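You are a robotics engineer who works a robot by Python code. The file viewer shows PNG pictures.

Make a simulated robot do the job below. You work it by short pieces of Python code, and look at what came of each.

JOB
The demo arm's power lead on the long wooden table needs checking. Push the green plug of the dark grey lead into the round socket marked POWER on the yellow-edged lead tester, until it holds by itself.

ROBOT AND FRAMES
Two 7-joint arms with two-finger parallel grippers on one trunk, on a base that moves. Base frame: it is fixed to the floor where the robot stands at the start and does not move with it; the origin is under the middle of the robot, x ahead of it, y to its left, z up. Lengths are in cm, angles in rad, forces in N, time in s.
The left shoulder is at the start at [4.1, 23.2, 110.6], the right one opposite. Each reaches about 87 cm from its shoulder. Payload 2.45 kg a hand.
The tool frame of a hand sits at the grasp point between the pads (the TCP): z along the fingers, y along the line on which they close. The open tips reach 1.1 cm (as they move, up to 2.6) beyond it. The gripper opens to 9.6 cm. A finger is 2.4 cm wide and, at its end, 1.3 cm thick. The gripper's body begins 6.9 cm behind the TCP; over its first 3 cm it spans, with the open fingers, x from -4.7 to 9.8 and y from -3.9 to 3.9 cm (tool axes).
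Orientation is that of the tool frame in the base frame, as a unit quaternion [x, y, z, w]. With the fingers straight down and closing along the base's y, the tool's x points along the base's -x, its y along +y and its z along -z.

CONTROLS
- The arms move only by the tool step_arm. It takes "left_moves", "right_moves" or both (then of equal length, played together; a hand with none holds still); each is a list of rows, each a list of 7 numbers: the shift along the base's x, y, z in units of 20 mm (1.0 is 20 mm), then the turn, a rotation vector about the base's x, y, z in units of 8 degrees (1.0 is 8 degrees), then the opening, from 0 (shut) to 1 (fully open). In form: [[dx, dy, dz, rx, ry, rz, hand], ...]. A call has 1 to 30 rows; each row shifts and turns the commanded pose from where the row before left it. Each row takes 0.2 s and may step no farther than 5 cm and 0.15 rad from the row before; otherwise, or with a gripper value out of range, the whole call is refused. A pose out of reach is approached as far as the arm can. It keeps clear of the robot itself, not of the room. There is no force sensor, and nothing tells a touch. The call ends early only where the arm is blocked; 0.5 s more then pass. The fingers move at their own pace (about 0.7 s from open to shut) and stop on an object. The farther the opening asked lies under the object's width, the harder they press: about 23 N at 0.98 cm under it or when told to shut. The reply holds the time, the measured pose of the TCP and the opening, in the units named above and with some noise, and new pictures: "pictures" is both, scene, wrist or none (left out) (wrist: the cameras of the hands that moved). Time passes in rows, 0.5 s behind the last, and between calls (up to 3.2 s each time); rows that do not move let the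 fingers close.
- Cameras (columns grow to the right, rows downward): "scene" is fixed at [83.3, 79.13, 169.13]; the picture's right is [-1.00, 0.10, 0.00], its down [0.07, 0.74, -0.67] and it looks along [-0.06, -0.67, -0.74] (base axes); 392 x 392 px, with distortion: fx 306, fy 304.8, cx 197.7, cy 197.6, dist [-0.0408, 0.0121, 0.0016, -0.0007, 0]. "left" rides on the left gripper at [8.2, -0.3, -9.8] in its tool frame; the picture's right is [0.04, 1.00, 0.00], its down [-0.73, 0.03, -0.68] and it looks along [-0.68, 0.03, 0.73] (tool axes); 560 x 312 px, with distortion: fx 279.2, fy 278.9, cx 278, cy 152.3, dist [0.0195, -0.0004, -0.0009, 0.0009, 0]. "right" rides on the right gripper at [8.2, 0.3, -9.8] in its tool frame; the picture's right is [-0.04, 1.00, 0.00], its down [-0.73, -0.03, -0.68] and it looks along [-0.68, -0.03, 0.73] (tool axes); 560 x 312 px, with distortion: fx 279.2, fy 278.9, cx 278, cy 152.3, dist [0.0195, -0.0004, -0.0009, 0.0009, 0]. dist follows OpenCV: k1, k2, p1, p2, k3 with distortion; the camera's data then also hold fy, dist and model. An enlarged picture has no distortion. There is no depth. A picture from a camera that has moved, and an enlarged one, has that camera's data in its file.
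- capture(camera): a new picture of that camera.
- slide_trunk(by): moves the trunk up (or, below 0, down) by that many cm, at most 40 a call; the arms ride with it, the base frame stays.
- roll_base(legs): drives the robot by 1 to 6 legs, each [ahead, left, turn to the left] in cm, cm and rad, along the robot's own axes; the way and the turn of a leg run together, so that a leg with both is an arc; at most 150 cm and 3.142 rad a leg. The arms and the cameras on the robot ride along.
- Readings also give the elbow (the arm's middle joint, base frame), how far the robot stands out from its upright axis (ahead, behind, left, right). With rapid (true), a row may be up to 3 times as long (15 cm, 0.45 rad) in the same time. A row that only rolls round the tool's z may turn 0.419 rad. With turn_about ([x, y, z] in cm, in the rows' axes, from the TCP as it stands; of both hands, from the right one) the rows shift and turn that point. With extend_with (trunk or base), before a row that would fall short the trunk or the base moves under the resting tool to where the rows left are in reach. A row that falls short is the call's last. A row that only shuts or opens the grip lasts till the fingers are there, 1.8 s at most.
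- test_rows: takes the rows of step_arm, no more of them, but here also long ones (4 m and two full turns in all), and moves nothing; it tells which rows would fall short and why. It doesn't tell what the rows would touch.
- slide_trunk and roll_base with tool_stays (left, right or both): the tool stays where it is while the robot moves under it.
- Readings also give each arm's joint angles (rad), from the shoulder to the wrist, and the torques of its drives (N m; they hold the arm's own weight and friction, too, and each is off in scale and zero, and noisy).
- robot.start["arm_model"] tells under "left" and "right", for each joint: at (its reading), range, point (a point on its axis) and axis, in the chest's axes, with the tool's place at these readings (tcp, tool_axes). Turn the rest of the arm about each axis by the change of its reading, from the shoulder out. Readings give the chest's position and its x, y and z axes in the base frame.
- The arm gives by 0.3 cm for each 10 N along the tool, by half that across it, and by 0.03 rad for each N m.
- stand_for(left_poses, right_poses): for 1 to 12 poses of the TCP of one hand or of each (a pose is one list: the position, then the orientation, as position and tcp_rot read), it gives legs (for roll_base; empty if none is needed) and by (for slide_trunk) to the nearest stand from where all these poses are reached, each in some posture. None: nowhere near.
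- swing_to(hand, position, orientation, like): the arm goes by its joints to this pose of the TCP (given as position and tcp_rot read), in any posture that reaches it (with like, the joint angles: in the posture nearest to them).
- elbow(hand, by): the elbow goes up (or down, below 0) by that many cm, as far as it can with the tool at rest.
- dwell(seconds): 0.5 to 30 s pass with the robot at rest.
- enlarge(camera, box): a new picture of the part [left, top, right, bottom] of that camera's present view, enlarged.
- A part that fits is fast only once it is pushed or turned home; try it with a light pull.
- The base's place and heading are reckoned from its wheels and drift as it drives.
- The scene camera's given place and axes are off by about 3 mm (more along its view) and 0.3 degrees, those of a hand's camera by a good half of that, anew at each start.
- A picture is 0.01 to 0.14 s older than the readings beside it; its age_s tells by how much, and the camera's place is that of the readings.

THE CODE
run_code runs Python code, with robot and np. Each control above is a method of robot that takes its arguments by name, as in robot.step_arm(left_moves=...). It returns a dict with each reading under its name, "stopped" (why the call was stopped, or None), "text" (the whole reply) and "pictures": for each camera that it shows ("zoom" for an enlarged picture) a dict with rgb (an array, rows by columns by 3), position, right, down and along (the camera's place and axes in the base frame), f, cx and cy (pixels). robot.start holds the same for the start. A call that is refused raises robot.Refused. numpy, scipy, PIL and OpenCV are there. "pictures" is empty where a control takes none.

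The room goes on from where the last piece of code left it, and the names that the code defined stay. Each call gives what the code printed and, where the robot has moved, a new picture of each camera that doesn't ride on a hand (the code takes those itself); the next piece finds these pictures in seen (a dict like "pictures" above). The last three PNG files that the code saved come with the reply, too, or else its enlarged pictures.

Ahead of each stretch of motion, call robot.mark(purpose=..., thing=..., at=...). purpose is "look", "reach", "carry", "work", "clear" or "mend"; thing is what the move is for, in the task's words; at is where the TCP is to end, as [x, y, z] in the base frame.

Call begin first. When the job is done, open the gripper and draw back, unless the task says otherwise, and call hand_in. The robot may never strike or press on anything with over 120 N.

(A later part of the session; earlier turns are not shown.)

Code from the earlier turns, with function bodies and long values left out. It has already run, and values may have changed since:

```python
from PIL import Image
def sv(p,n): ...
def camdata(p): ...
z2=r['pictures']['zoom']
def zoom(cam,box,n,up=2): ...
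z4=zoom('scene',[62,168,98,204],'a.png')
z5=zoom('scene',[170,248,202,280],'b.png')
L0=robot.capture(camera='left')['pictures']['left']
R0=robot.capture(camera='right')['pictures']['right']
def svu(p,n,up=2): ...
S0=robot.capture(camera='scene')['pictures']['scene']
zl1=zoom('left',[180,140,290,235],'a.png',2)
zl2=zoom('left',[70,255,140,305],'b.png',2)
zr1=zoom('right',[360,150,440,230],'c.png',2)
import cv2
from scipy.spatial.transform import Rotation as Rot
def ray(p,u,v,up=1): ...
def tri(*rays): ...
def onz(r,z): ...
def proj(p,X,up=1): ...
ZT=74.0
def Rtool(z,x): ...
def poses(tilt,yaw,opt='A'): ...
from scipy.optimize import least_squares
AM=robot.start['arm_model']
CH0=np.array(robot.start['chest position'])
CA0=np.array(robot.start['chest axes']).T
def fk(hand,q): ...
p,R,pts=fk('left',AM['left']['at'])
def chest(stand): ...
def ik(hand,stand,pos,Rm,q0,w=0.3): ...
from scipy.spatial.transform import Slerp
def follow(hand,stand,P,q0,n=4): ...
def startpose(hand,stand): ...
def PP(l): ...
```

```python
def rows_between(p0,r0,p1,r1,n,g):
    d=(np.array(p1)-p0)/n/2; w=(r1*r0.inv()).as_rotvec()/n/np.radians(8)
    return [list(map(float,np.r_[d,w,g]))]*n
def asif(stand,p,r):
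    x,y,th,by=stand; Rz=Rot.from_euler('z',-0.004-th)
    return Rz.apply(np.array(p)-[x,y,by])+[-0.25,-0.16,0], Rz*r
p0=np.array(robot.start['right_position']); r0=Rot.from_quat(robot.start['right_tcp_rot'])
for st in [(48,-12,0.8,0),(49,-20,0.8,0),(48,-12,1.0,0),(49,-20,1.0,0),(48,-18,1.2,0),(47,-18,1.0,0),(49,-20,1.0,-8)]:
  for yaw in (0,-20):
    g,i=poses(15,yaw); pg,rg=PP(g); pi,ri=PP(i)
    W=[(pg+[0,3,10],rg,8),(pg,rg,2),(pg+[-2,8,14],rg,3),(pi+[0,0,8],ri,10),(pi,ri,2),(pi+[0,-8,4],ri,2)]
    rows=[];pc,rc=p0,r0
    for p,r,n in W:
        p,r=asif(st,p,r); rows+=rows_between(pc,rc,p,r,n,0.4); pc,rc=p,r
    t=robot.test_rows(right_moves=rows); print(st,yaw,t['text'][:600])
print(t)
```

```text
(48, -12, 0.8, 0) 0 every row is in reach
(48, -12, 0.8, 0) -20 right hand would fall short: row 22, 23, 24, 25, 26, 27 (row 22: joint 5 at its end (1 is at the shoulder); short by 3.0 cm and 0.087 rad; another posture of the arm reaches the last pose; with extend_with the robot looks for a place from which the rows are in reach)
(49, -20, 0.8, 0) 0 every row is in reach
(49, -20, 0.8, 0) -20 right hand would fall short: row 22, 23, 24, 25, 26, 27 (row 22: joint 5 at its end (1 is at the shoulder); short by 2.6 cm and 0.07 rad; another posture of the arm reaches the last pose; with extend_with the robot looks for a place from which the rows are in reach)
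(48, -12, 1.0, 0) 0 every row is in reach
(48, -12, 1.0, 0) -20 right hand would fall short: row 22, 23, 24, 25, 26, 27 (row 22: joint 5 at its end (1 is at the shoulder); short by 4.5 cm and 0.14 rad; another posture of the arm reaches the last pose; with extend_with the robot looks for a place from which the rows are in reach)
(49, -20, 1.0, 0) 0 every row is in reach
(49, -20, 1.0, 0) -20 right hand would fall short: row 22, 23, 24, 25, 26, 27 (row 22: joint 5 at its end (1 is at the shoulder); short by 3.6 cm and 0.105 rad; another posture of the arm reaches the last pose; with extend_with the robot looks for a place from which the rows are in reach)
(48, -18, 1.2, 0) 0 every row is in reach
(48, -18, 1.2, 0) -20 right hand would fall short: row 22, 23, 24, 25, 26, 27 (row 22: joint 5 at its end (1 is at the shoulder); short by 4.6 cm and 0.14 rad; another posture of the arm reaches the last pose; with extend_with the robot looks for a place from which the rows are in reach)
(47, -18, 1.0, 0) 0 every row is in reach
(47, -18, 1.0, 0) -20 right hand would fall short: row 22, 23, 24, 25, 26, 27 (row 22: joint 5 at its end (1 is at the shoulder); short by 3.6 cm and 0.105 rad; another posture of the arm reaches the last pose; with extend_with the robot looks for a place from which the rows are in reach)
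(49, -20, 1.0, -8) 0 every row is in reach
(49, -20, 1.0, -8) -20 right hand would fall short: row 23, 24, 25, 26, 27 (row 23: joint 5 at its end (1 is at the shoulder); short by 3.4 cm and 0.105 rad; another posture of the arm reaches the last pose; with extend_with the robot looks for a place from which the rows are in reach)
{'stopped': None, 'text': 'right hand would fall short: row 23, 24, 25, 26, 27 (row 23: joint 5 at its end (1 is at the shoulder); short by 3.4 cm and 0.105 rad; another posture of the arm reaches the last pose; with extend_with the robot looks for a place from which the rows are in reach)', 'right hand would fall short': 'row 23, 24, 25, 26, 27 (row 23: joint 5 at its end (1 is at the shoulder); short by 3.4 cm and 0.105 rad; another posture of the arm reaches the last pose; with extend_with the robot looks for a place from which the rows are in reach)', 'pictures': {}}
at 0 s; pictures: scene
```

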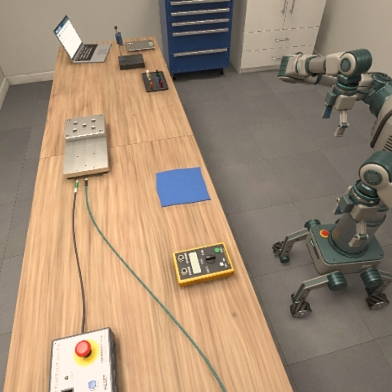

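```python
rng=np.random.default_rng(0)
def manifold(hand,st,p,r,N=25):
    rg=np.array(AM[hand]['range']); S=[]
    for k in range(N):
        q,e,m,pts=ik(hand,st,p,r.as_matrix(),rng.uniform(rg[:,0],rg[:,1]),w=0.002)
        if e<0.05: S.append((pts[3][2],q,m.min(),pts[3]))
    S.sort(key=lambda s:s[0]); return S
for st in [(49,-20,1.0,0)]:
  for yaw in (0,20):
    g,i=poses(15,yaw); print('yaw',yaw)
    for s in manifold('right',st,*PP(i)): print(s[3].round(0),s[1].round(2),round(s[2],2))
for st in [(48,-20,1.0,0),(48,-20,0.8,0)]:
  for yaw in (-10,0,10,20,30,45):
    g,i=poses(15,yaw); pg,rg=PP(g); pi,ri=PP(i)
    W=[(pg+[0,3,10],rg,8),(pg,rg,2),(pg+[-2,8,14],rg,3),(pi+[0,0,8],ri,10),(pi,ri,2),(pi+[0,-8,4],ri,2)]
    rows=[];pc,rc=p0,r0
    for p,r,n in W:
        p,r=asif(st,p,r); rows+=rows_between(pc,rc,p,r,n,0.4); pc,rc=p,r
    t=robot.test_rows(right_moves=rows); print(st,yaw,t['text'][:160])
```

```text
yaw 0
[ 74. -21.  77.] [ 0.26 -0.03 -0.26  1.82 -2.68  0.74 -0.42] 0.18
[ 78. -22.  78.] [ 0.31  0.1  -0.38  1.82 -2.74  0.68 -0.21] 0.13
[ 68. -18.  78.] [ 0.23 -0.23 -0.09  1.82 -2.64  0.84 -0.7 ] 0.17
[ 80. -22.  78.] [ 0.33  0.16 -0.44  1.82 -2.77  0.65 -0.11] 0.09
[ 81. -22.  78.] [ 0.35  0.19 -0.46  1.82 -2.78  0.64 -0.06] 0.08
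[ 65. -16.  79.] [ 0.22 -0.35  0.01  1.82  0.5  -0.9   2.3 ] 0.05
[ 84. -23.  79.] [ 0.39  0.26 -0.55  1.82 -2.84  0.61  0.09] 0.02
[ 95. -21.  88.] [ 0.77  0.58 -1.12  1.82 -0.13 -0.56 -2.12] 0.69
[ 96. -21.  88.] [ 0.78  0.58 -1.13  1.82 -0.13 -0.56 -2.1 ] 0.69
[100. -18.  95.] [ 1.11  0.65 -1.57  1.82 -0.35 -0.64 -1.58] 0.69
[100. -16.  99.] [ 1.29  0.63 -1.79  1.82  2.72  0.7   1.79] 0.14
yaw 20
[ 78. -18.  79.] [ 0.38  0.02 -0.14  1.66  1.   -0.99  2.25] 0.42
[ 73. -16.  79.] [ 0.38 -0.17  0.04  1.66 -2.25  1.15 -1.02] 0.24
[ 87. -21.  81.] [ 0.48  0.32 -0.46  1.66 -2.01  0.69 -0.67] 0.72
[ 88. -22.  82.] [ 0.51  0.36 -0.53  1.66  1.15 -0.64  2.51] 0.49
[ 93. -22.  85.] [ 0.62  0.5  -0.75  1.67  1.19 -0.47  2.65] 0.36
[ 98. -21.  90.] [ 0.84  0.65 -1.1   1.67  1.13 -0.23  2.94] 0.06
[ 98. -21.  91.] [ 0.89  0.66 -1.18  1.66 -2.07  0.19 -0.1 ] 0.79
[ 98. -21.  92.] [ 0.91  0.67 -1.2   1.66 -2.09  0.18 -0.07] 0.77
[ 99. -21.  93.] [ 0.96  0.68 -1.28  1.66 -2.22  0.14  0.11] 0.64
[ 99. -21.  93.] [ 0.97  0.69 -1.29  1.66 -2.25  0.13  0.14] 0.61
[ 99. -20.  93.] [ 0.98  0.69 -1.3   1.66 -2.29  0.13  0.18] 0.58
[101. -19.  97.] [ 1.17  0.71 -1.58  1.67 -0.6  -0.1  -1.36] 0.85
[101. -18.  99.] [ 1.24  0.7  -1.67  1.66  2.23  0.14  2.14] 0.63
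[101. -18.  99.] [ 1.26  0.7  -1.7   1.66  2.19  0.15  2.2 ] 0.68
[101. -13. 107.] [ 1.6   0.6  -2.2   1.67  1.94  0.43  2.72] 0.28
(48, -20, 1.0, 0) -10 right hand would fall short: row 22, 23, 24, 25, 26, 27 (row 22: joint 5 at its end (1 is at the shoulder); short by 0.5 cm and 0.017 rad; another posture of th
(48, -20, 1.0, 0) 0 every row is in reach
(48, -20, 1.0, 0) 10 every row is in reach
(48, -20, 1.0, 0) 20 every row is in reach
(48, -20, 1.0, 0) 30 every row is in reach
(48, -20, 1.0, 0) 45 every row is in reach
(48, -20, 0.8, 0) -10 right hand would fall short: row 23, 24, 25, 26, 27 (row 23: joint 5 at its end (1 is at the shoulder); short by 5.2 cm and 0.157 rad; another posture of the ar
(48, -20, 0.8, 0) 0 every row is in reach
(48, -20, 0.8, 0) 10 every row is in reach
(48, -20, 0.8, 0) 20 every row is in reach
(48, -20, 0.8, 0) 30 every row is in reach
(48, -20, 0.8, 0) 45 every row is in reach
at 0 s; pictures: scene
```

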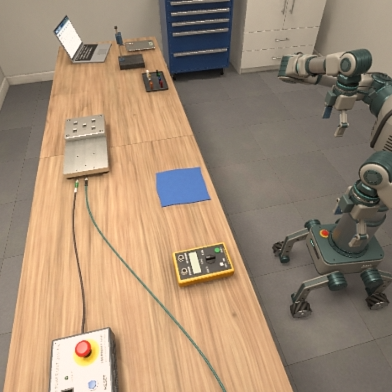

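```python
d=np.array([48.75,-14.84]); th=1.004
a=th/2-0.004; leg=np.array([[np.cos(a),np.sin(a)],[-np.sin(a),np.cos(a)]])@d/(np.sin(th/2)/(th/2))
print(leg)
robot.mark(purpose='reach',thing='green plug of the dark grey lead',at=[126.8,-17.7,76.6])
r=robot.roll_base(legs=[[float(leg[0]),float(leg[1]),th]]); print(r['text'])
L1=robot.capture(camera='left')['pictures']['left']; R1=robot.capture(camera='right')['pictures']['right']
svu(L1,'a.png'); svu(R1,'b.png'); S1=robot.capture(camera='scene')['pictures']['scene']; svu(S1,'c.png',3)
```

```text
[ 37.287 -37.896]
time: 3.7
left_position: [42.88, 36.93, 103.29]
left_tcp_rot: [-0.474, 0.881, -0.001, 0.0]
left_grip_width: 9.61
left_joint angles: [1.517, 1.203, -0.953, 2.07, -1.382, 2.012, -2.248]
left_joint torques: [13.67, 1.65, 7.15, -0.9, -0.02, 0.01, -0.07]
left_elbow: [15.22, 30.87, 109.97]
right_position: [68.35, 10.4, 110.71]
right_tcp_rot: [-0.473, 0.881, -0.002, 0.0]
right_grip_width: 9.6
right_joint angles: [1.817, 0.253, -1.033, 2.021, -1.161, 2.009, -1.243]
right_joint torques: [15.32, 2.14, 8.93, -3.63, 0.06, -0.21, -0.07]
right_elbow: [94.96, 0.13, 117.32]
trunk travel left (down, up): [-27.5, 29.2]
robot x, y, heading: [49.5, -14.95, 0.981]
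stands out: [44.8, 30.3, 62.3, 36.2]
chest position: [51.0, -12.79, 110.75]
chest axes: [[0.5504, 0.8286, -0.1024], [-0.8331, 0.5532, -0.0022], [0.0548, 0.0865, 0.9947]]
cut short: leg 1
at 4 s; pictures: scene, a.png, b.png, c.png
```

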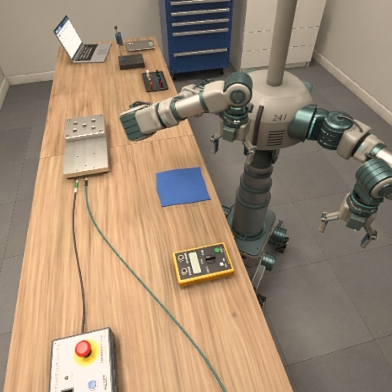

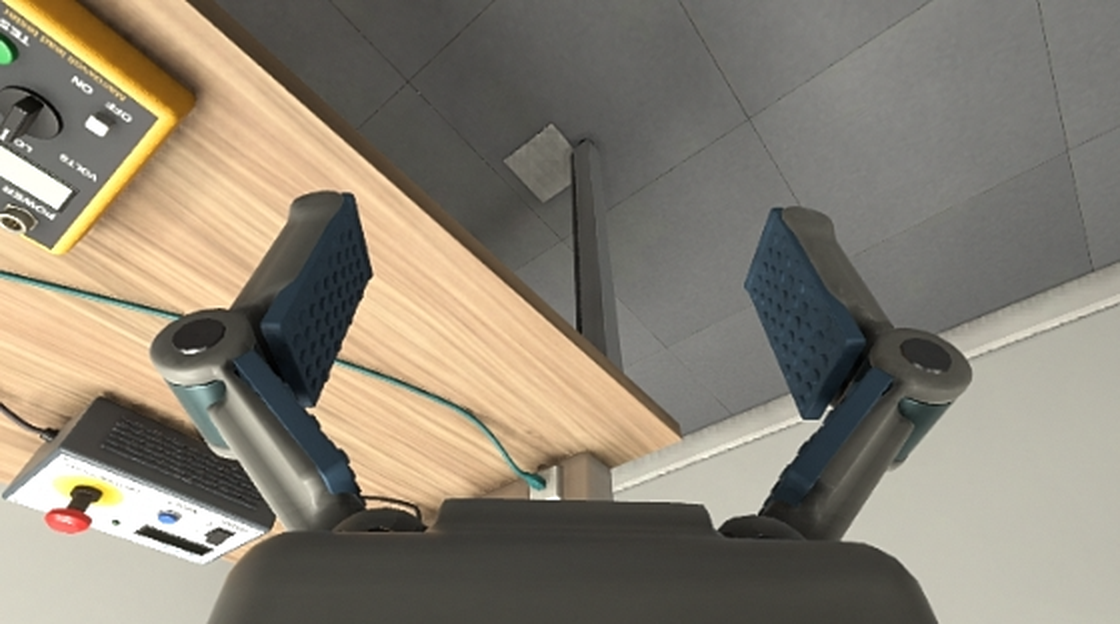

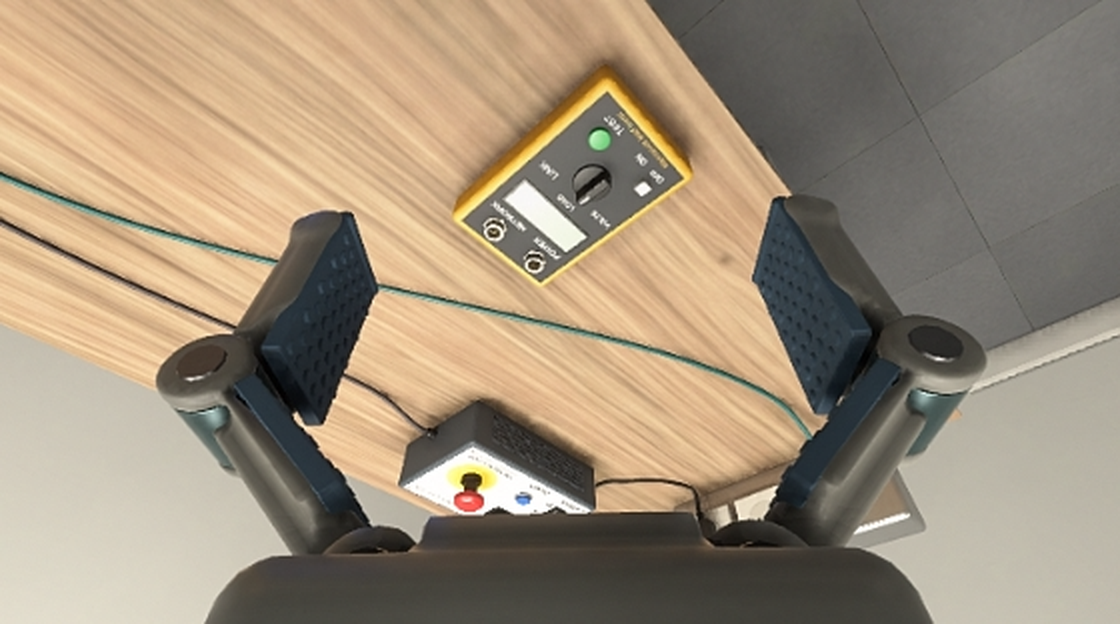

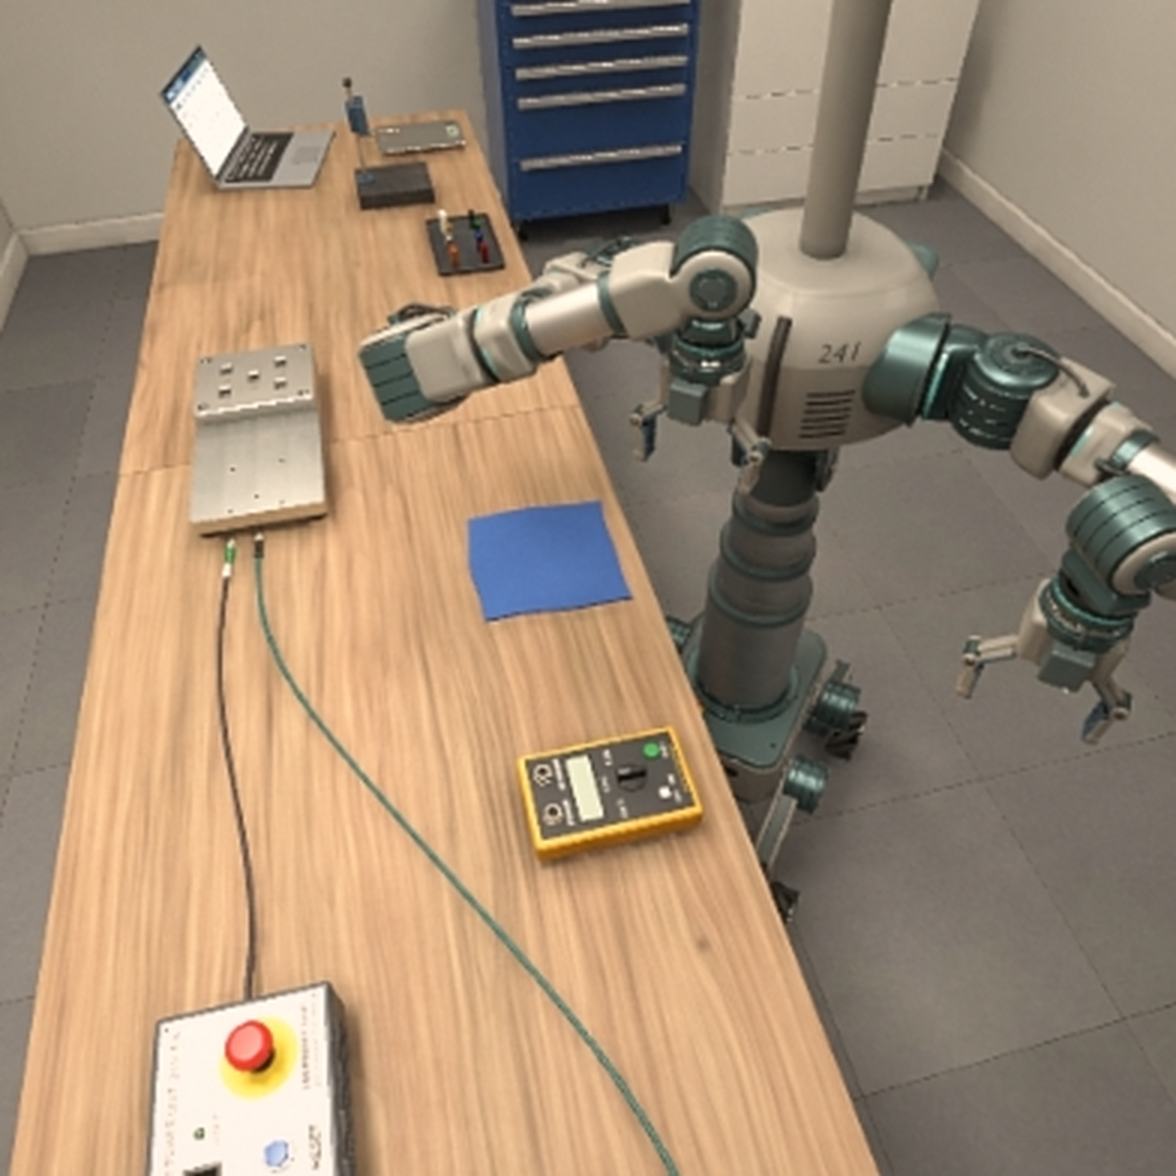

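```python
print(r['stopped'])
zl3=zoom('left',[0,70,93,135],'a.png',2)
zr3=zoom('right',[222,92,315,144],'b.png',2)
zs=zoom('scene',[215,140,315,240],'c.png',2)
print(camdata(zl3),camdata(zr3))
```

```text
None
{'position': array([ 38.77,  29.86, 112.99]), 'right': array([-0.855,  0.519, -0.001]), 'down': array([0.381, 0.629, 0.677]), 'along': array([ 0.353,  0.578, -0.736]), 'f': 1345.8, 'cx': 1381.4, 'cy': 392.9, 'age_s': 0.043} {'position': array([ 63.59,   3.81, 120.63]), 'right': array([-0.81 ,  0.587, -0.002]), 'down': array([0.43 , 0.595, 0.679]), 'along': array([ 0.399,  0.549, -0.734]), 'f': 1675.2, 'cx': 337.0, 'cy': 361.4, 'age_s': 0.036}
at 4 s; pictures: a.png, b.png, c.png
```

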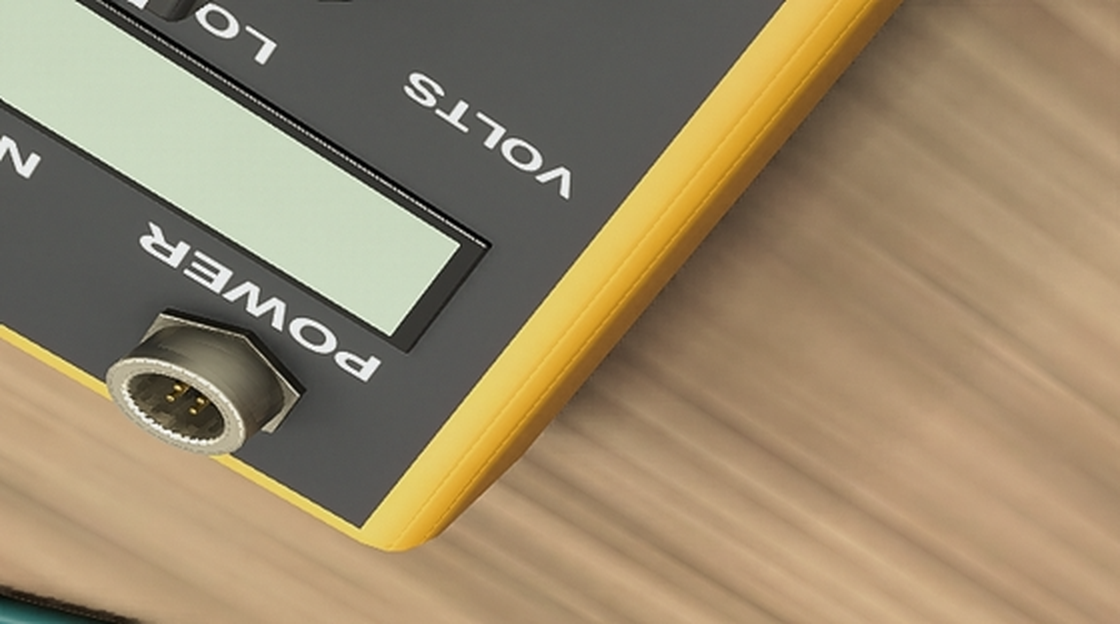

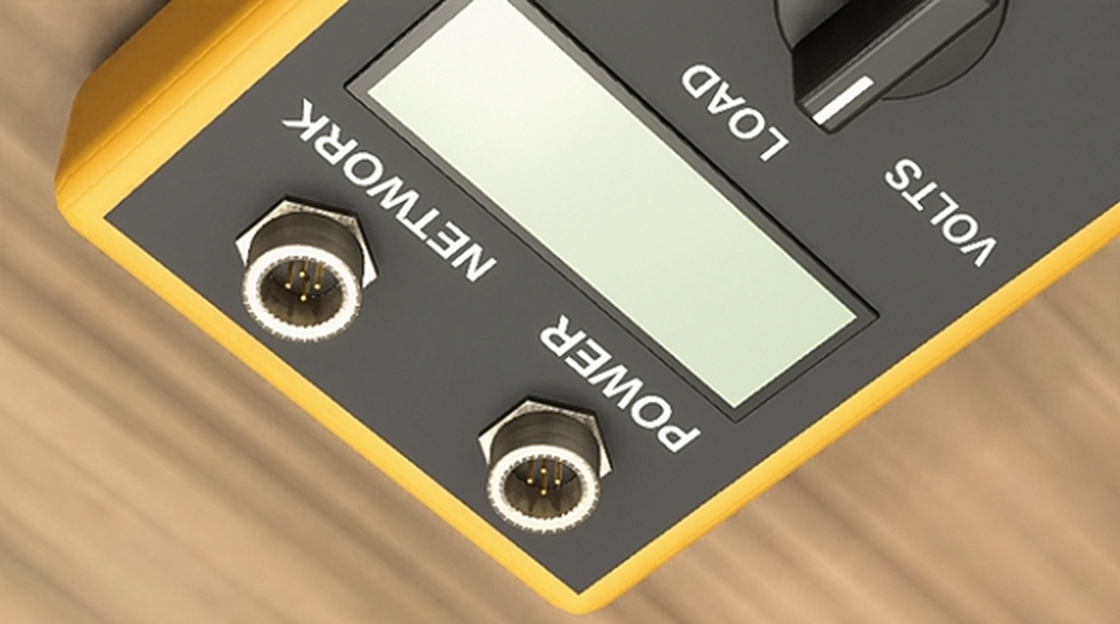

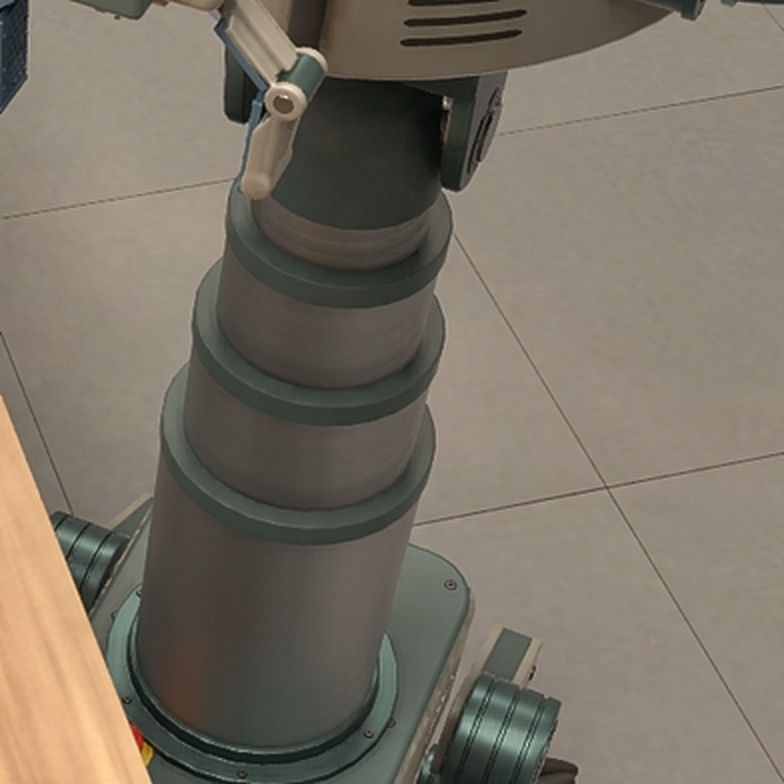

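```python
print('POWER',tri(ray(zl3,176,407,2),ray(zr3,544,488,2)))
print('panel c',tri(ray(zl3,360,527,2),ray(zr3,579,594,2)))
print('disp c',tri(ray(zl3,461,243,2),ray(zr3,857,317,2)))
print('disp c',tri(ray(zl3,391,336,2),ray(zr3,735,408,2)))
print('estop',tri(ray(L1,67,523,2),ray(R1,469,503,2)))
print('NET',onz(ray(zr3,302,293,2),79.0), 'POW',onz(ray(zr3,544,488,2),79.0))
for n,uv in dict(tipend=(340,240),nose=(338,262),gfront=(328,322),gthickrear=(318,385),grear=(311,430),lab=(298,520)).items(): print(n,onz(ray(z4,*uv,2),74.75))
print('old: panel c',tri(ray(z5,112,131,2),ray(zl1,452,555,2),ray(zr1,403,511,2)), onz(ray(zr3,104,218,2),78.05))
```

```text
POWER (array([84.86 , 29.518, 78.949]), [0.109, 0.109])
panel c (array([86.293, 32.299, 77.886]), [0.132, 0.132])
disp c (array([79.299, 30.213, 78.038]), [0.132, 0.132])
disp c (array([81.862, 30.554, 78.044]), [0.123, 0.123])
estop (array([112.629,  52.068,  84.844]), [0.101, 0.101])
NET [85.592 24.455 79.   ] POW [84.92  29.597 79.   ]
tipend [127.066 -21.839  74.75 ]
nose [126.998 -21.186  74.75 ]
gfront [126.908 -19.433  74.75 ]
gthickrear [126.805 -17.625  74.75 ]
grear [126.73  -16.353  74.75 ]
lab [126.563 -13.854  74.75 ]
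old: panel c (array([85.849, 22.718, 78.141]), [0.217, 0.201, 0.061]) [87.634 22.101 78.05 ]
at 4 s; pictures: none, as the robot has not moved
```

```python
def cur(r,h='right'): return np.array(r[h+'_position']),Rot.from_quat(r[h+'_tcp_rot'])
def ease(n,k=3):
    w=np.minimum(np.minimum(np.arange(1,n+1),np.arange(n,0,-1)),k).astype(float); return np.cumsum(w)/w.sum()
def path_rows(p0,r0,poses,gs):
    rows=[]
    for (p,r),g in zip(poses,gs):
        rows.append(list(map(float,np.r_[(p-p0)/2,(r*r0.inv()).as_rotvec()/np.radians(8),g]))); p0,r0=p,r
    return rows
def line(p0,r0,p1,r1,n,k=3):
    w=(r1*r0.inv()).as_rotvec()
    return [(p0+(p1-p0)*s,Rot.from_rotvec(w*s)*r0) for s in ease(n,k)]
def grasp_R(head_deg,tilt=15):
    t=np.radians(tilt)
    return Rot.from_euler('z',head_deg,degrees=True)*Rtool([0,-np.sin(t),-np.cos(t)],[0,1,0])
pc,rc=cur(r)
Rg=grasp_R(2.8); plug=np.array([128.1,-19.5,74.75])
ppre=plug-Rg.apply([0,0,1.9+8.5])
P=line(pc,rc,ppre,Rg,21)
rows=path_rows(pc,rc,P,np.linspace(1,0.36,21))
print(ppre,np.abs(np.array(rows)).max(0), np.linalg.norm(np.array(rows)[:,3:6],axis=1).max()*np.radians(8))
t=robot.test_rows(right_moves=rows+path_rows(ppre,Rg,[(plug-Rg.apply([0,0,1.9]),Rg)],[0.36])); print(t['text'])
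if t['text'].startswith('every'):
    robot.mark(purpose='reach',thing='green plug of the dark grey lead',at=list(map(float,plug-Rg.apply([0,0,1.9]))))
    r=robot.step_arm(right_moves=rows,pictures='none'); print(r['text']); cmd=(ppre,Rg)
    R2=robot.capture(camera='right')['pictures']['right']; svu(R2,'a.png')
```

```text
[127.969 -16.811  84.796] [1.569 0.716 0.682 0.033 0.127 0.938 1.   ] 0.13224246962933944
every row is in reach
time: 8.9
left_position: [42.94, 36.89, 103.36]
left_tcp_rot: [-0.474, 0.881, 0.0, -0.001]
left_grip_width: 9.61
left_joint angles: [1.485, 1.203, -0.93, 2.07, -1.395, 2.012, -2.255]
left_joint torques: [13.32, 1.91, 7.28, -0.97, -0.05, -0.09, -0.05]
left_elbow: [14.9, 30.87, 109.87]
right_position: [128.18, -16.97, 85.01]
right_tcp_rot: [0.683, 0.718, -0.091, 0.096]
right_grip_width: 3.47
right_joint angles: [1.686, 1.33, -1.778, 1.199, -1.681, 1.585, -0.757]
right_joint torques: [12.67, 0.9, 9.7, -2.99, -0.23, 0.13, -0.06]
right_elbow: [104.53, -33.17, 110.49]
right joints allow a turn about the tool's z of: [3.665, -2.269]
trunk travel left (down, up): [-27.5, 29.2]
robot x, y, heading: [49.49, -14.94, 0.981]
stands out: [53.2, 30.2, 62.0, 70.0]
chest position: [51.3, -12.83, 111.1]
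chest axes: [[0.5503, 0.8291, -0.099], [-0.8331, 0.5531, 0.0011], [0.0556, 0.0819, 0.9951]]
at 9 s; pictures: scene, a.png
```

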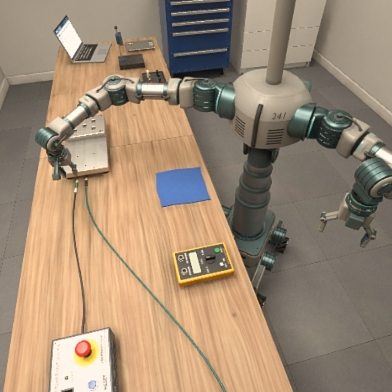

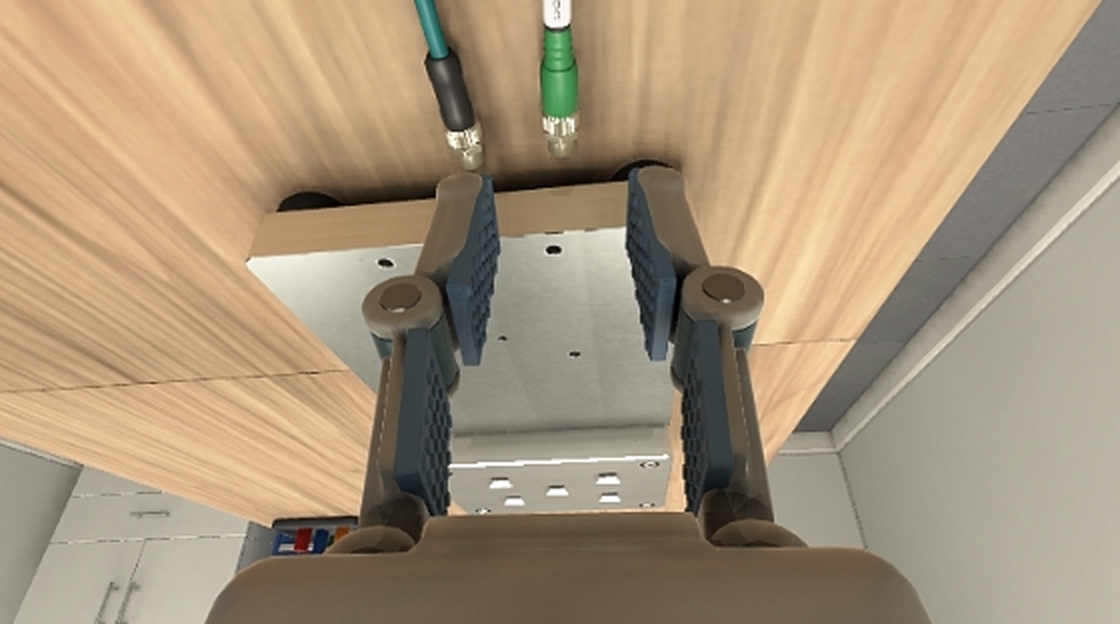

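```python
zr4=zoom('right',[200,0,360,90],'a.png',2)
zr5=zoom('right',[200,70,360,190],'b.png',2)
zs2=zoom('scene',[45,140,110,205],'c.png',2)
rr=robot.capture(camera='right'); print(rr['text']); 
print(camdata(zr4),camdata(zr5),camdata(R2))
```

```text
taken
{'position': array([127.97,  -6.54,  92.34]), 'right': array([1.   , 0.01 , 0.011]), 'down': array([-0.004, -0.531,  0.848]), 'along': array([ 0.014, -0.848, -0.531]), 'f': 975.5, 'cx': 273.1, 'cy': 528.9, 'age_s': 0.016} {'position': array([127.97,  -6.54,  92.34]), 'right': array([1.   , 0.01 , 0.011]), 'down': array([-0.004, -0.531,  0.848]), 'along': array([ 0.014, -0.848, -0.531]), 'f': 725.9, 'cx': 274.9, 'cy': 213.6, 'age_s': 0.016} {'position': array([127.97,  -6.54,  92.34]), 'right': array([1.   , 0.01 , 0.011]), 'down': array([-0.004, -0.531,  0.848]), 'along': array([ 0.014, -0.848, -0.531]), 'f': 279.2, 'cx': 278.0, 'cy': 152.3, 'fy': 278.9, 'dist': array([ 0.019, -0.   , -0.001,  0.001,  0.   ]), 'model': 'radial', 'age_s': 0.016}
at 9 s; pictures: a.png, b.png, c.png
```

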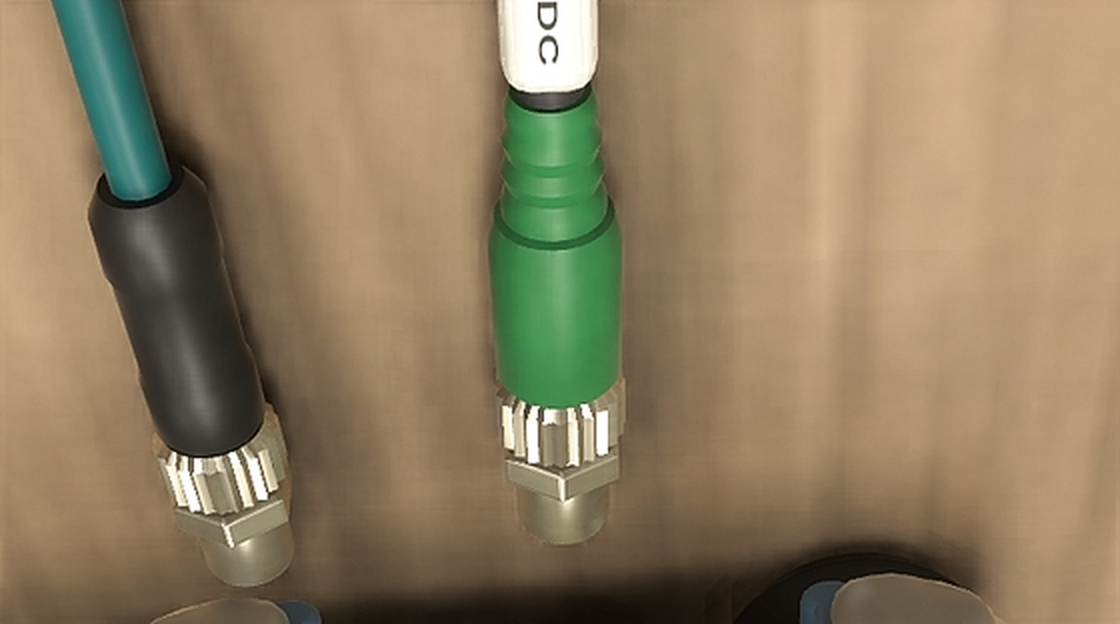

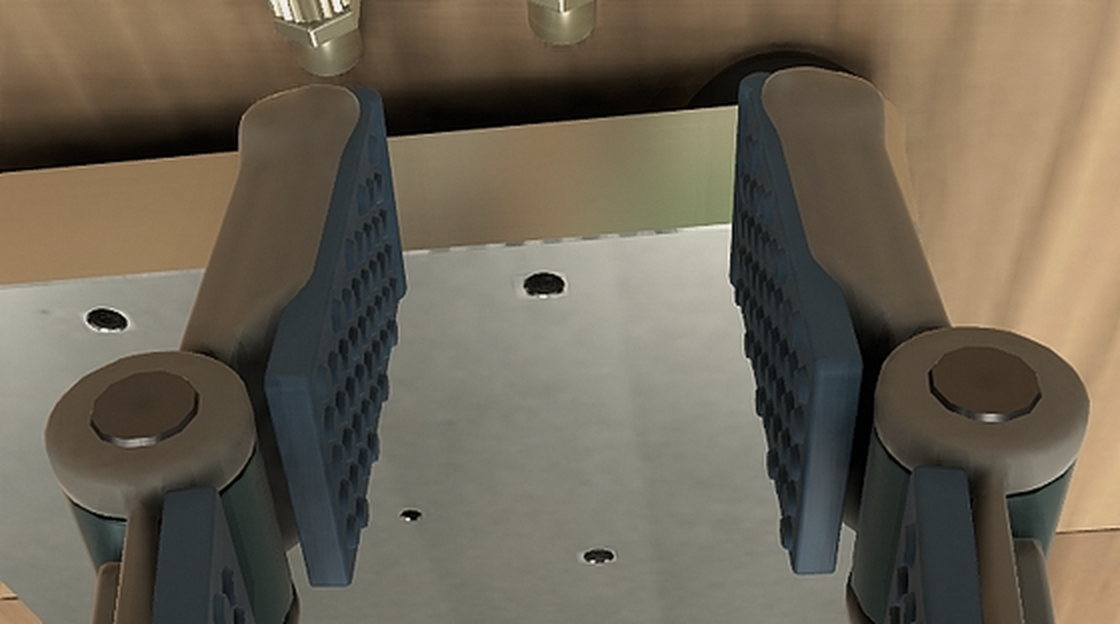

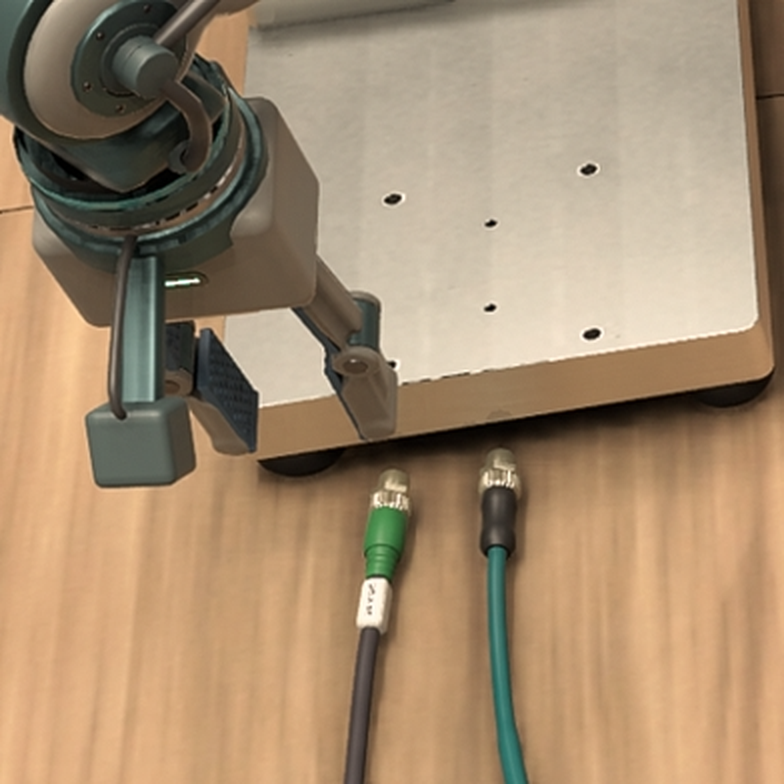

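```python
pm,rm=cur(r)
def totool(p,pm,rm):
    q=dict(p); q['position']=rm.inv().apply(p['position']-pm)
    for k in('right','down','along'): q[k]=rm.inv().apply(p[k])
    return q
T5=totool(zr5,pm,rm); print(camdata(T5))
def onplane(r_,ax,val): o,d=r_; return o+d*(val-o[ax])/d[ax]
for n,uv,x in(('Lfar',(406,283),-1.2),('Rfar',(730,270),-1.2),('Lnear',(380,93),1.2),('Rnear',(740,80),1.2),('Lbase_near',(310,377),1.2),('Rbase_near',(820,361),1.2),('Lbase_far',(351,584),-1.2),('Rbase_far',(797,572),-1.2)):
    print(n,onplane(ray(T5,*uv,2),0,x))
# plug
for n,(a,b) in dict(thickrear=((488,240),(623,236)),gfront=((497,378),(621,375)),nut=((497,400),(627,398)),nose=((518,510),(609,508)),lab=((499,30),(599,28))).items():
    A=onz(ray(zr4,*a,2),74.75);B=onz(ray(zr4,*b,2),74.75); print(n,(A+B)/2,np.linalg.norm(A-B))
print('nose end top',onz(ray(zr4,563,545,2),74.75+0.5),'green front top',onz(ray(zr4,560,407,2),74.75+0.72),'thick rear top',onz(ray(zr4,555,250,2),74.75+0.72),'rear top',onz(ray(zr4,551,112,2),74.75+0.5), 'hex top',onz(ray(zr4,562,499,2),74.75+0.72))
A=onz(ray(zr4,106,270,2),74.75);B=onz(ray(zr4,222,240,2),74.75); print('black',A,B)
A=onz(ray(zr4,160,470,2),74.75);B=onz(ray(zr4,288,440,2),74.75); print('black nut',A,B)
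# plate holes: scene vs hand
hs=[onz(ray(z4,325,50,2),78.05),onz(ray(zs2,592,334,2),78.05),onz(ray(zs2,489,308,2),78.05),onz(ray(zs2,392,199,2),78.05)]
hh=[onz(ray(zr5,544,285,2),78.05),onz(ray(zr5,107,320,2),78.05),onz(ray(zr5,411,515,2),78.05),onz(ray(zr5,598,556,2),78.05)]
print(np.array(hs),np.array(hh),np.linalg.norm(hs[0]-hs[1]),np.linalg.norm(hh[0]-hh[1]),np.linalg.norm(hs[0]-hs[3]),np.linalg.norm(hh[0]-hh[3]))
print('plate edge',onz(ray(zr5,560,240,2),78.05))
```

```text
{'position': array([ 8.14 ,  0.315, -9.808]), 'right': array([-0.042,  0.999,  0.001]), 'down': array([-0.734, -0.03 , -0.679]), 'along': array([-0.678, -0.029,  0.734]), 'f': 725.9, 'cx': 274.9, 'cy': 213.6, 'age_s': 0.016}
Lfar [-1.2   -1.631  2.649]
Rfar [-1.2   1.83  2.69]
Lnear [ 1.2   -1.601  2.446]
Rnear [1.2   1.8   2.442]
Lbase_near [ 1.2   -1.762 -1.666]
Rbase_near [ 1.2    1.996 -1.665]
Lbase_far [-1.2   -1.789 -1.595]
Rbase_far [-1.2    2.013 -1.595]
thickrear [128.362 -18.924  74.75 ] 1.3727541109934562
gfront [128.423 -20.627  74.75 ] 1.3525318125811487
nut [128.461 -20.927  74.75 ] 1.4348097446721346
nose [128.504 -22.505  74.75 ] 1.066846690423184
lab [128.273 -16.751  74.75 ] 0.922233997154111
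nose end top [128.492 -22.595  75.25 ] green front top [128.421 -20.442  75.47 ] thick rear top [128.343 -18.55   75.47 ] rear top [128.291 -17.251  75.25 ] hex top [128.463 -21.706  75.47 ]
black [123.737 -19.306  74.75 ] [124.975 -18.954  74.75 ]
black nut [123.878 -21.926  74.75 ] [125.384 -21.495  74.75 ]
[[126.773 -23.991  78.05 ]
 [119.478 -25.05   78.05 ]
 [123.52  -26.888  78.05 ]
 [128.211 -33.656  78.05 ]] [[128.196 -25.055  78.05 ]
 [120.993 -25.967  78.05 ]
 [125.518 -32.716  78.05 ]
 [129.421 -34.602  78.05 ]] 7.371913307411959 7.261102073136975 9.771352568418981 9.624947918680249
plate edge [128.436 -23.929  78.05 ]
at 9 s; pictures: none, as the robot has not moved
```

```python
Rg=grasp_R(2.15,12); G=np.array([128.385,-19.3,74.6])
pg=G-Rg.apply([0,0.1,2.2])
pmid=pg+np.array([0,0.3,2.3])
pc,rc=cur(r); r_pre=r
rows=path_rows(pc,rc,line(pc,rc,pmid,Rg,5,2),np.linspace(0.35,0.30,5))
robot.mark(purpose='reach',thing='green plug of the dark grey lead',at=list(map(float,pg)))
r=robot.step_arm(right_moves=rows,pictures='none'); print(pmid,Rg.as_quat()); print(r['text'])
R3=robot.capture(camera='right')['pictures']['right']; svu(R3,'a.png')
zr6=zoom('right',[190,20,370,160],'b.png',2); print(camdata(zr6))
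zs3=zoom('scene',[45,150,110,215],'c.png',2)
```

```text
[128.268 -18.547  79.052] [ 0.69   0.716 -0.073  0.075]
time: 10.5
left_position: [42.95, 36.88, 103.37]
left_tcp_rot: [-0.474, 0.881, 0.0, -0.001]
left_grip_width: 9.61
left_joint angles: [1.485, 1.203, -0.93, 2.07, -1.395, 2.012, -2.255]
left_joint torques: [12.98, 2.69, 7.21, -0.79, -0.05, -0.11, -0.11]
left_elbow: [14.9, 30.87, 109.87]
right_position: [128.2, -18.29, 78.94]
right_tcp_rot: [0.689, 0.717, -0.074, 0.074]
right_grip_width: 2.93
right_joint angles: [1.552, 1.342, -1.792, 1.164, -1.613, 1.4, -0.78]
right_joint torques: [11.7, 3.38, 8.89, -3.3, -0.2, 0.16, -0.07]
right_elbow: [104.42, -33.81, 108.94]
right joints allow a turn about the tool's z of: [3.665, -2.094]
trunk travel left (down, up): [-27.5, 29.2]
robot x, y, heading: [49.49, -14.95, 0.981]
stands out: [51.7, 30.2, 62.0, 70.9]
chest position: [51.3, -12.84, 111.1]
chest axes: [[0.5503, 0.8291, -0.099], [-0.8331, 0.5531, 0.0011], [0.0557, 0.0818, 0.9951]]
{'position': array([128.26,  -8.48,  86.96]), 'right': array([ 1.   , -0.001,  0.006]), 'down': array([-0.005, -0.577,  0.817]), 'along': array([ 0.003, -0.817, -0.577]), 'f': 624.5, 'cx': 275.7, 'cy': 294.5, 'age_s': 0.031}
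at 11 s; pictures: scene, a.png, b.png, c.png
```

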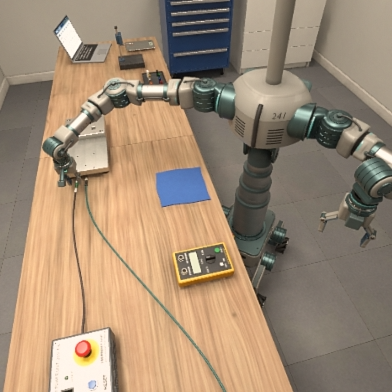

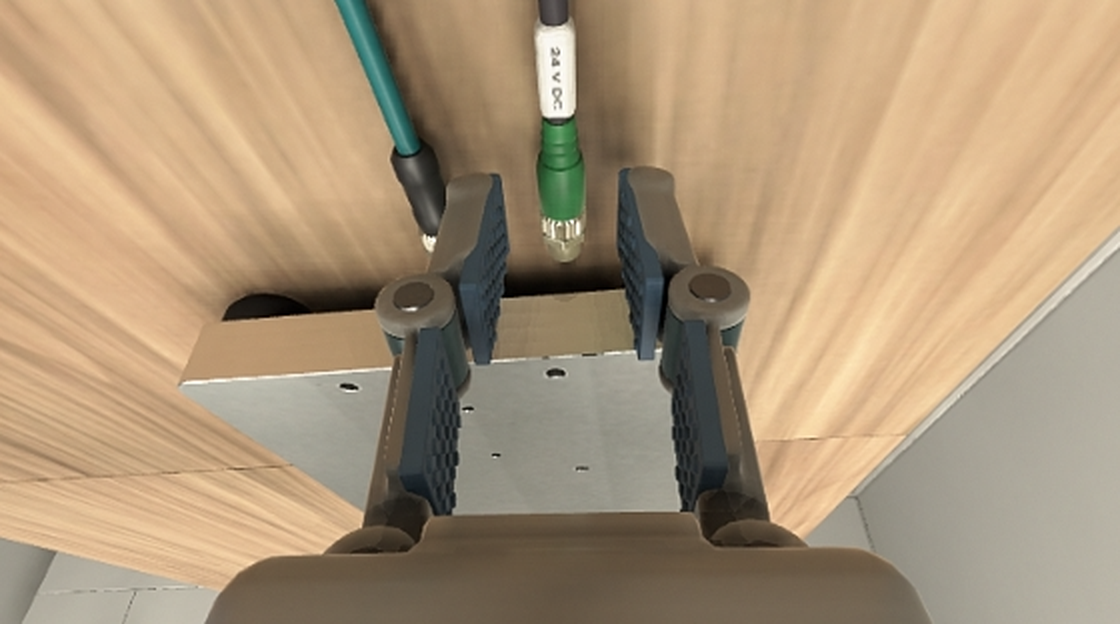

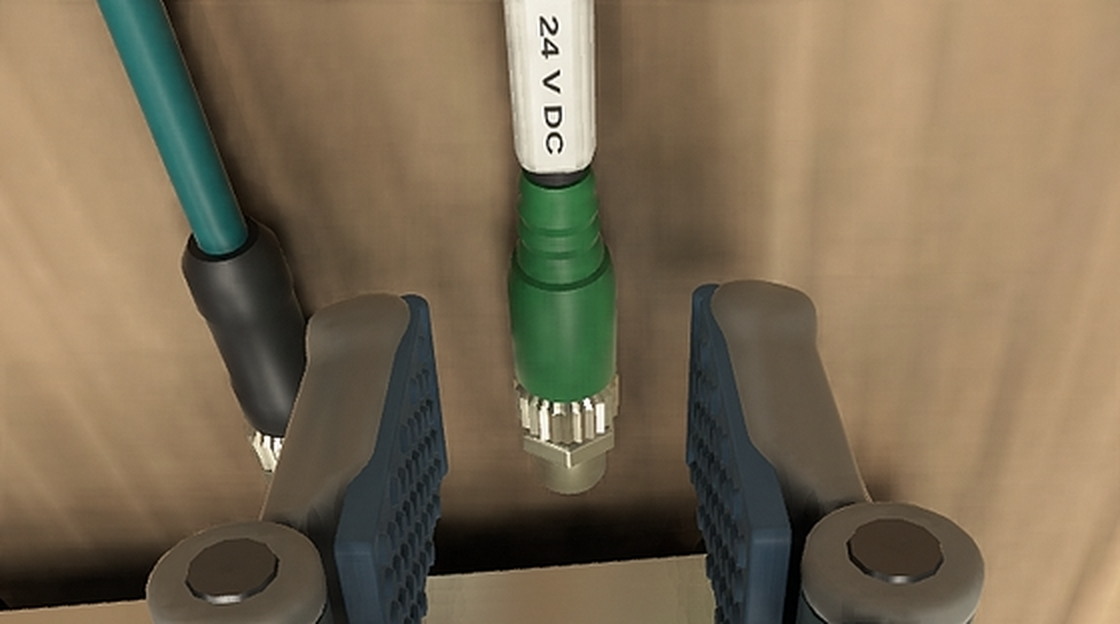

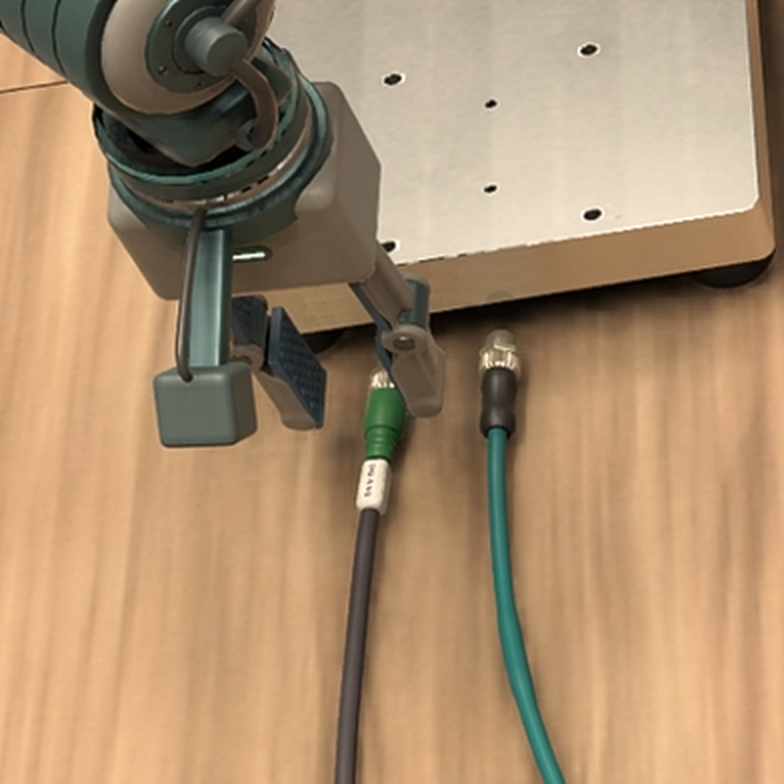

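```python
from scipy.ndimage import gaussian_filter, map_coordinates
from scipy.optimize import minimize
def projN(p,X):
    d=X-p['position']; z=d@p['along']; x=d@p['right']/z; y=d@p['down']/z
    if 'dist' in p:
        k1,k2,p1,p2,k3=p['dist']; r2=x*x+y*y; f=1+k1*r2+k2*r2*r2
        x,y=x*f+2*p1*x*y+p2*(r2+2*x*x), y*f+p1*(r2+2*y*y)+2*p2*x*y
        return p['cx']+p['f']*x,p['cy']+p['fy']*y
    return p['cx']+p['f']*x,p['cy']+p['f']*y
def rect(p,X):
    u,v=projN(p,X.reshape(-1,3)); g=p['rgb'].astype(float)
    out=np.stack([map_coordinates(g[...,c],[v,u],order=1,cval=np.nan) for c in range(3)],-1)
    return out.reshape(X.shape[:2]+(3,))
xs=np.arange(108,141,0.05); ys=np.arange(-21,-9,0.05); XX,YY=np.meshgrid(xs,ys)
zsw=robot.enlarge(camera='scene',box=[35,150,125,240])['pictures']['zoom']
Xs=np.dstack([XX,YY,np.full_like(XX,74.0)])
A=rect(z2,Xs); A2=rect(zsw,Xs); A=np.where(np.isnan(A),A2,A)
def woodmask(I):
    I=np.nan_to_num(I); m=(I[...,0]>I[...,1]*1.08)&(I[...,1]>I[...,2]*1.12)&(I[...,0]>135)
    return cv2.erode(m.astype(np.uint8),np.ones((9,9)))>0
def hp(I,m):
    g=np.log(np.nan_to_num(I).mean(2)+1); m=m.astype(float)
    f=lambda s: gaussian_filter(g*m,s)/(gaussian_filter(m,s)+1e-6)
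    return (f((6,2))-f((12,12)))*m
mA=woodmask(A); hA=hp(A,mA)
def hand_rect(p,x):
    dx,dy,th,z=x; c,s=np.cos(th),np.sin(th); X0=XX-126.8;Y0=YY+18
    return rect(p,np.dstack([126.8+dx+c*X0-s*Y0,-18+dy+s*X0+c*Y0,np.full_like(XX,z)]))
def cost(x,p):
    B=hand_rect(p,x); mB=woodmask(B); hB=hp(B,mB); m=mA&mB
    return -np.corrcoef(hA[m],hB[m])[0,1]
for p in (R2,R3):
    best=[]
    for z in np.arange(73.2,74.7,0.2):
        s=minimize(lambda y:cost([y[0],-1.05,y[1]/100,z],p),[1.55,-1.3],method='Nelder-Mead',options=dict(xatol=0.01,fatol=1e-3,initial_simplex=[[1.55,-1.3],[1.7,-1.3],[1.55,-0.3]]))
        best.append((round(z,2),round(s.fun,3),s.x.round(2)))
    print(best)
B=hand_rect(R3,[1.55,-1.05,-0.013,73.9])
Image.fromarray(np.nan_to_num(np.vstack([A,hand_rect(R2,[1.55,-1.05,-0.013,73.9]),B])).astype(np.uint8)).save('a.png')
print('hex top',tri(ray(zr4,562,499,2),ray(zr6,569,466,2)),'C',tri(ray(zr4,548,50,2),ray(zr6,554,143,2)))
for n,(a,b) in dict(thickrear=((508,285),(615,282)),gfront=((514,372),(615,370)),nose=((537,465),(606,463))).items():
    A_=onz(ray(zr6,*a,2),74.6);B_=onz(ray(zr6,*b,2),74.6); print(n,(A_+B_)/2,np.linalg.norm(A_-B_))
print('green front top',onz(ray(zr6,567,402,2),74.6+0.7),'thick rear top',onz(ray(zr6,560,292,2),74.6+0.7),'hex',onz(ray(zr6,569,466,2),74.6+0.72))
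```

```text
[(np.float64(73.2), np.float64(-0.723), array([1.26, 7.59])), (np.float64(73.4), np.float64(-0.833), array([1.33, 4.95])), (np.float64(73.6), np.float64(-0.921), array([1.39, 1.85])), (np.float64(73.8), np.float64(-0.953), array([ 1.46, -1.02])), (np.float64(74.0), np.float64(-0.897), array([ 1.51, -4.59])), (np.float64(74.2), np.float64(-0.771), array([ 1.56, -8.  ])), (np.float64(74.4), np.float64(-0.618), array([  1.6 , -11.43])), (np.float64(74.6), np.float64(-0.486), array([  1.68, -15.61]))]
[(np.float64(73.2), np.float64(-0.322), array([0.94, 0.46])), (np.float64(73.4), np.float64(-0.42), array([1.39, 3.81])), (np.float64(73.6), np.float64(-0.669), array([1.49, 1.04])), (np.float64(73.8), np.float64(-0.821), array([ 1.55, -0.67])), (np.float64(74.0), np.float64(-0.762), array([ 1.58, -3.41])), (np.float64(74.2), np.float64(-0.539), array([ 1.62, -6.87])), (np.float64(74.4), np.float64(-0.386), array([2.15, 2.44])), (np.float64(74.6), np.float64(-0.433), array([2.29, 1.22]))]
hex top (array([128.508, -21.588,  75.605]), [0.049, 0.049]) C (array([128.3  , -16.473,  75.569]), [0.048, 0.048])
thickrear [128.451 -19.218  74.6  ] 1.3628507329075519
gfront [128.501 -20.765  74.6  ] 1.388368907240089
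nose [128.62  -22.705  74.6  ] 1.036214272543099
green front top [128.525 -20.644  75.3  ] thick rear top [128.423 -18.742  75.3  ] hex [128.565 -21.919  75.32 ]
at 11 s; pictures: a.png
```

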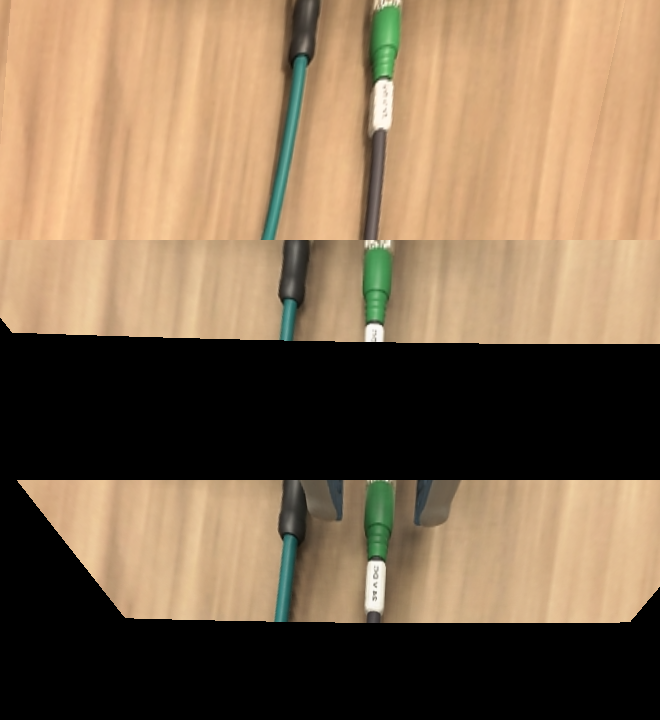

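```python
r_mid=r
G=np.array([128.46,-19.43,74.58]); pg=G-Rg.apply([0,0.1,2.16])
pc,rc=cur(r)
rows=path_rows(pc,Rg,line(pc,Rg,pg,Rg,4,2),[0.29,0.28,0.27,0.26])
r=robot.step_arm(right_moves=rows,pictures='none'); print(pg); print(r['right_position'],r['right_tcp_rot'],r['right_grip_width'],r['right_joint torques'],r['stopped'])
zr7=zoom('right',[220,50,340,160],'a.png',2); r_low=r
pm,rm=cur(r); T7=totool(zr7,pm,rm)
print('expected px',proj(zr7,[128.525,-20.644,75.3],2),proj(zr7,[128.565,-21.919,75.32],2))
```

```text
[128.343 -18.985  76.693]
[128.31, -19.18, 76.85] [0.689, 0.717, -0.073, 0.074] 2.52 [12.2, 4.6, 8.4, -2.83, -0.19, 0.04, -0.06] None
expected px [572.744 473.622] [575.239 556.324]
at 12 s; pictures: scene, a.png
```

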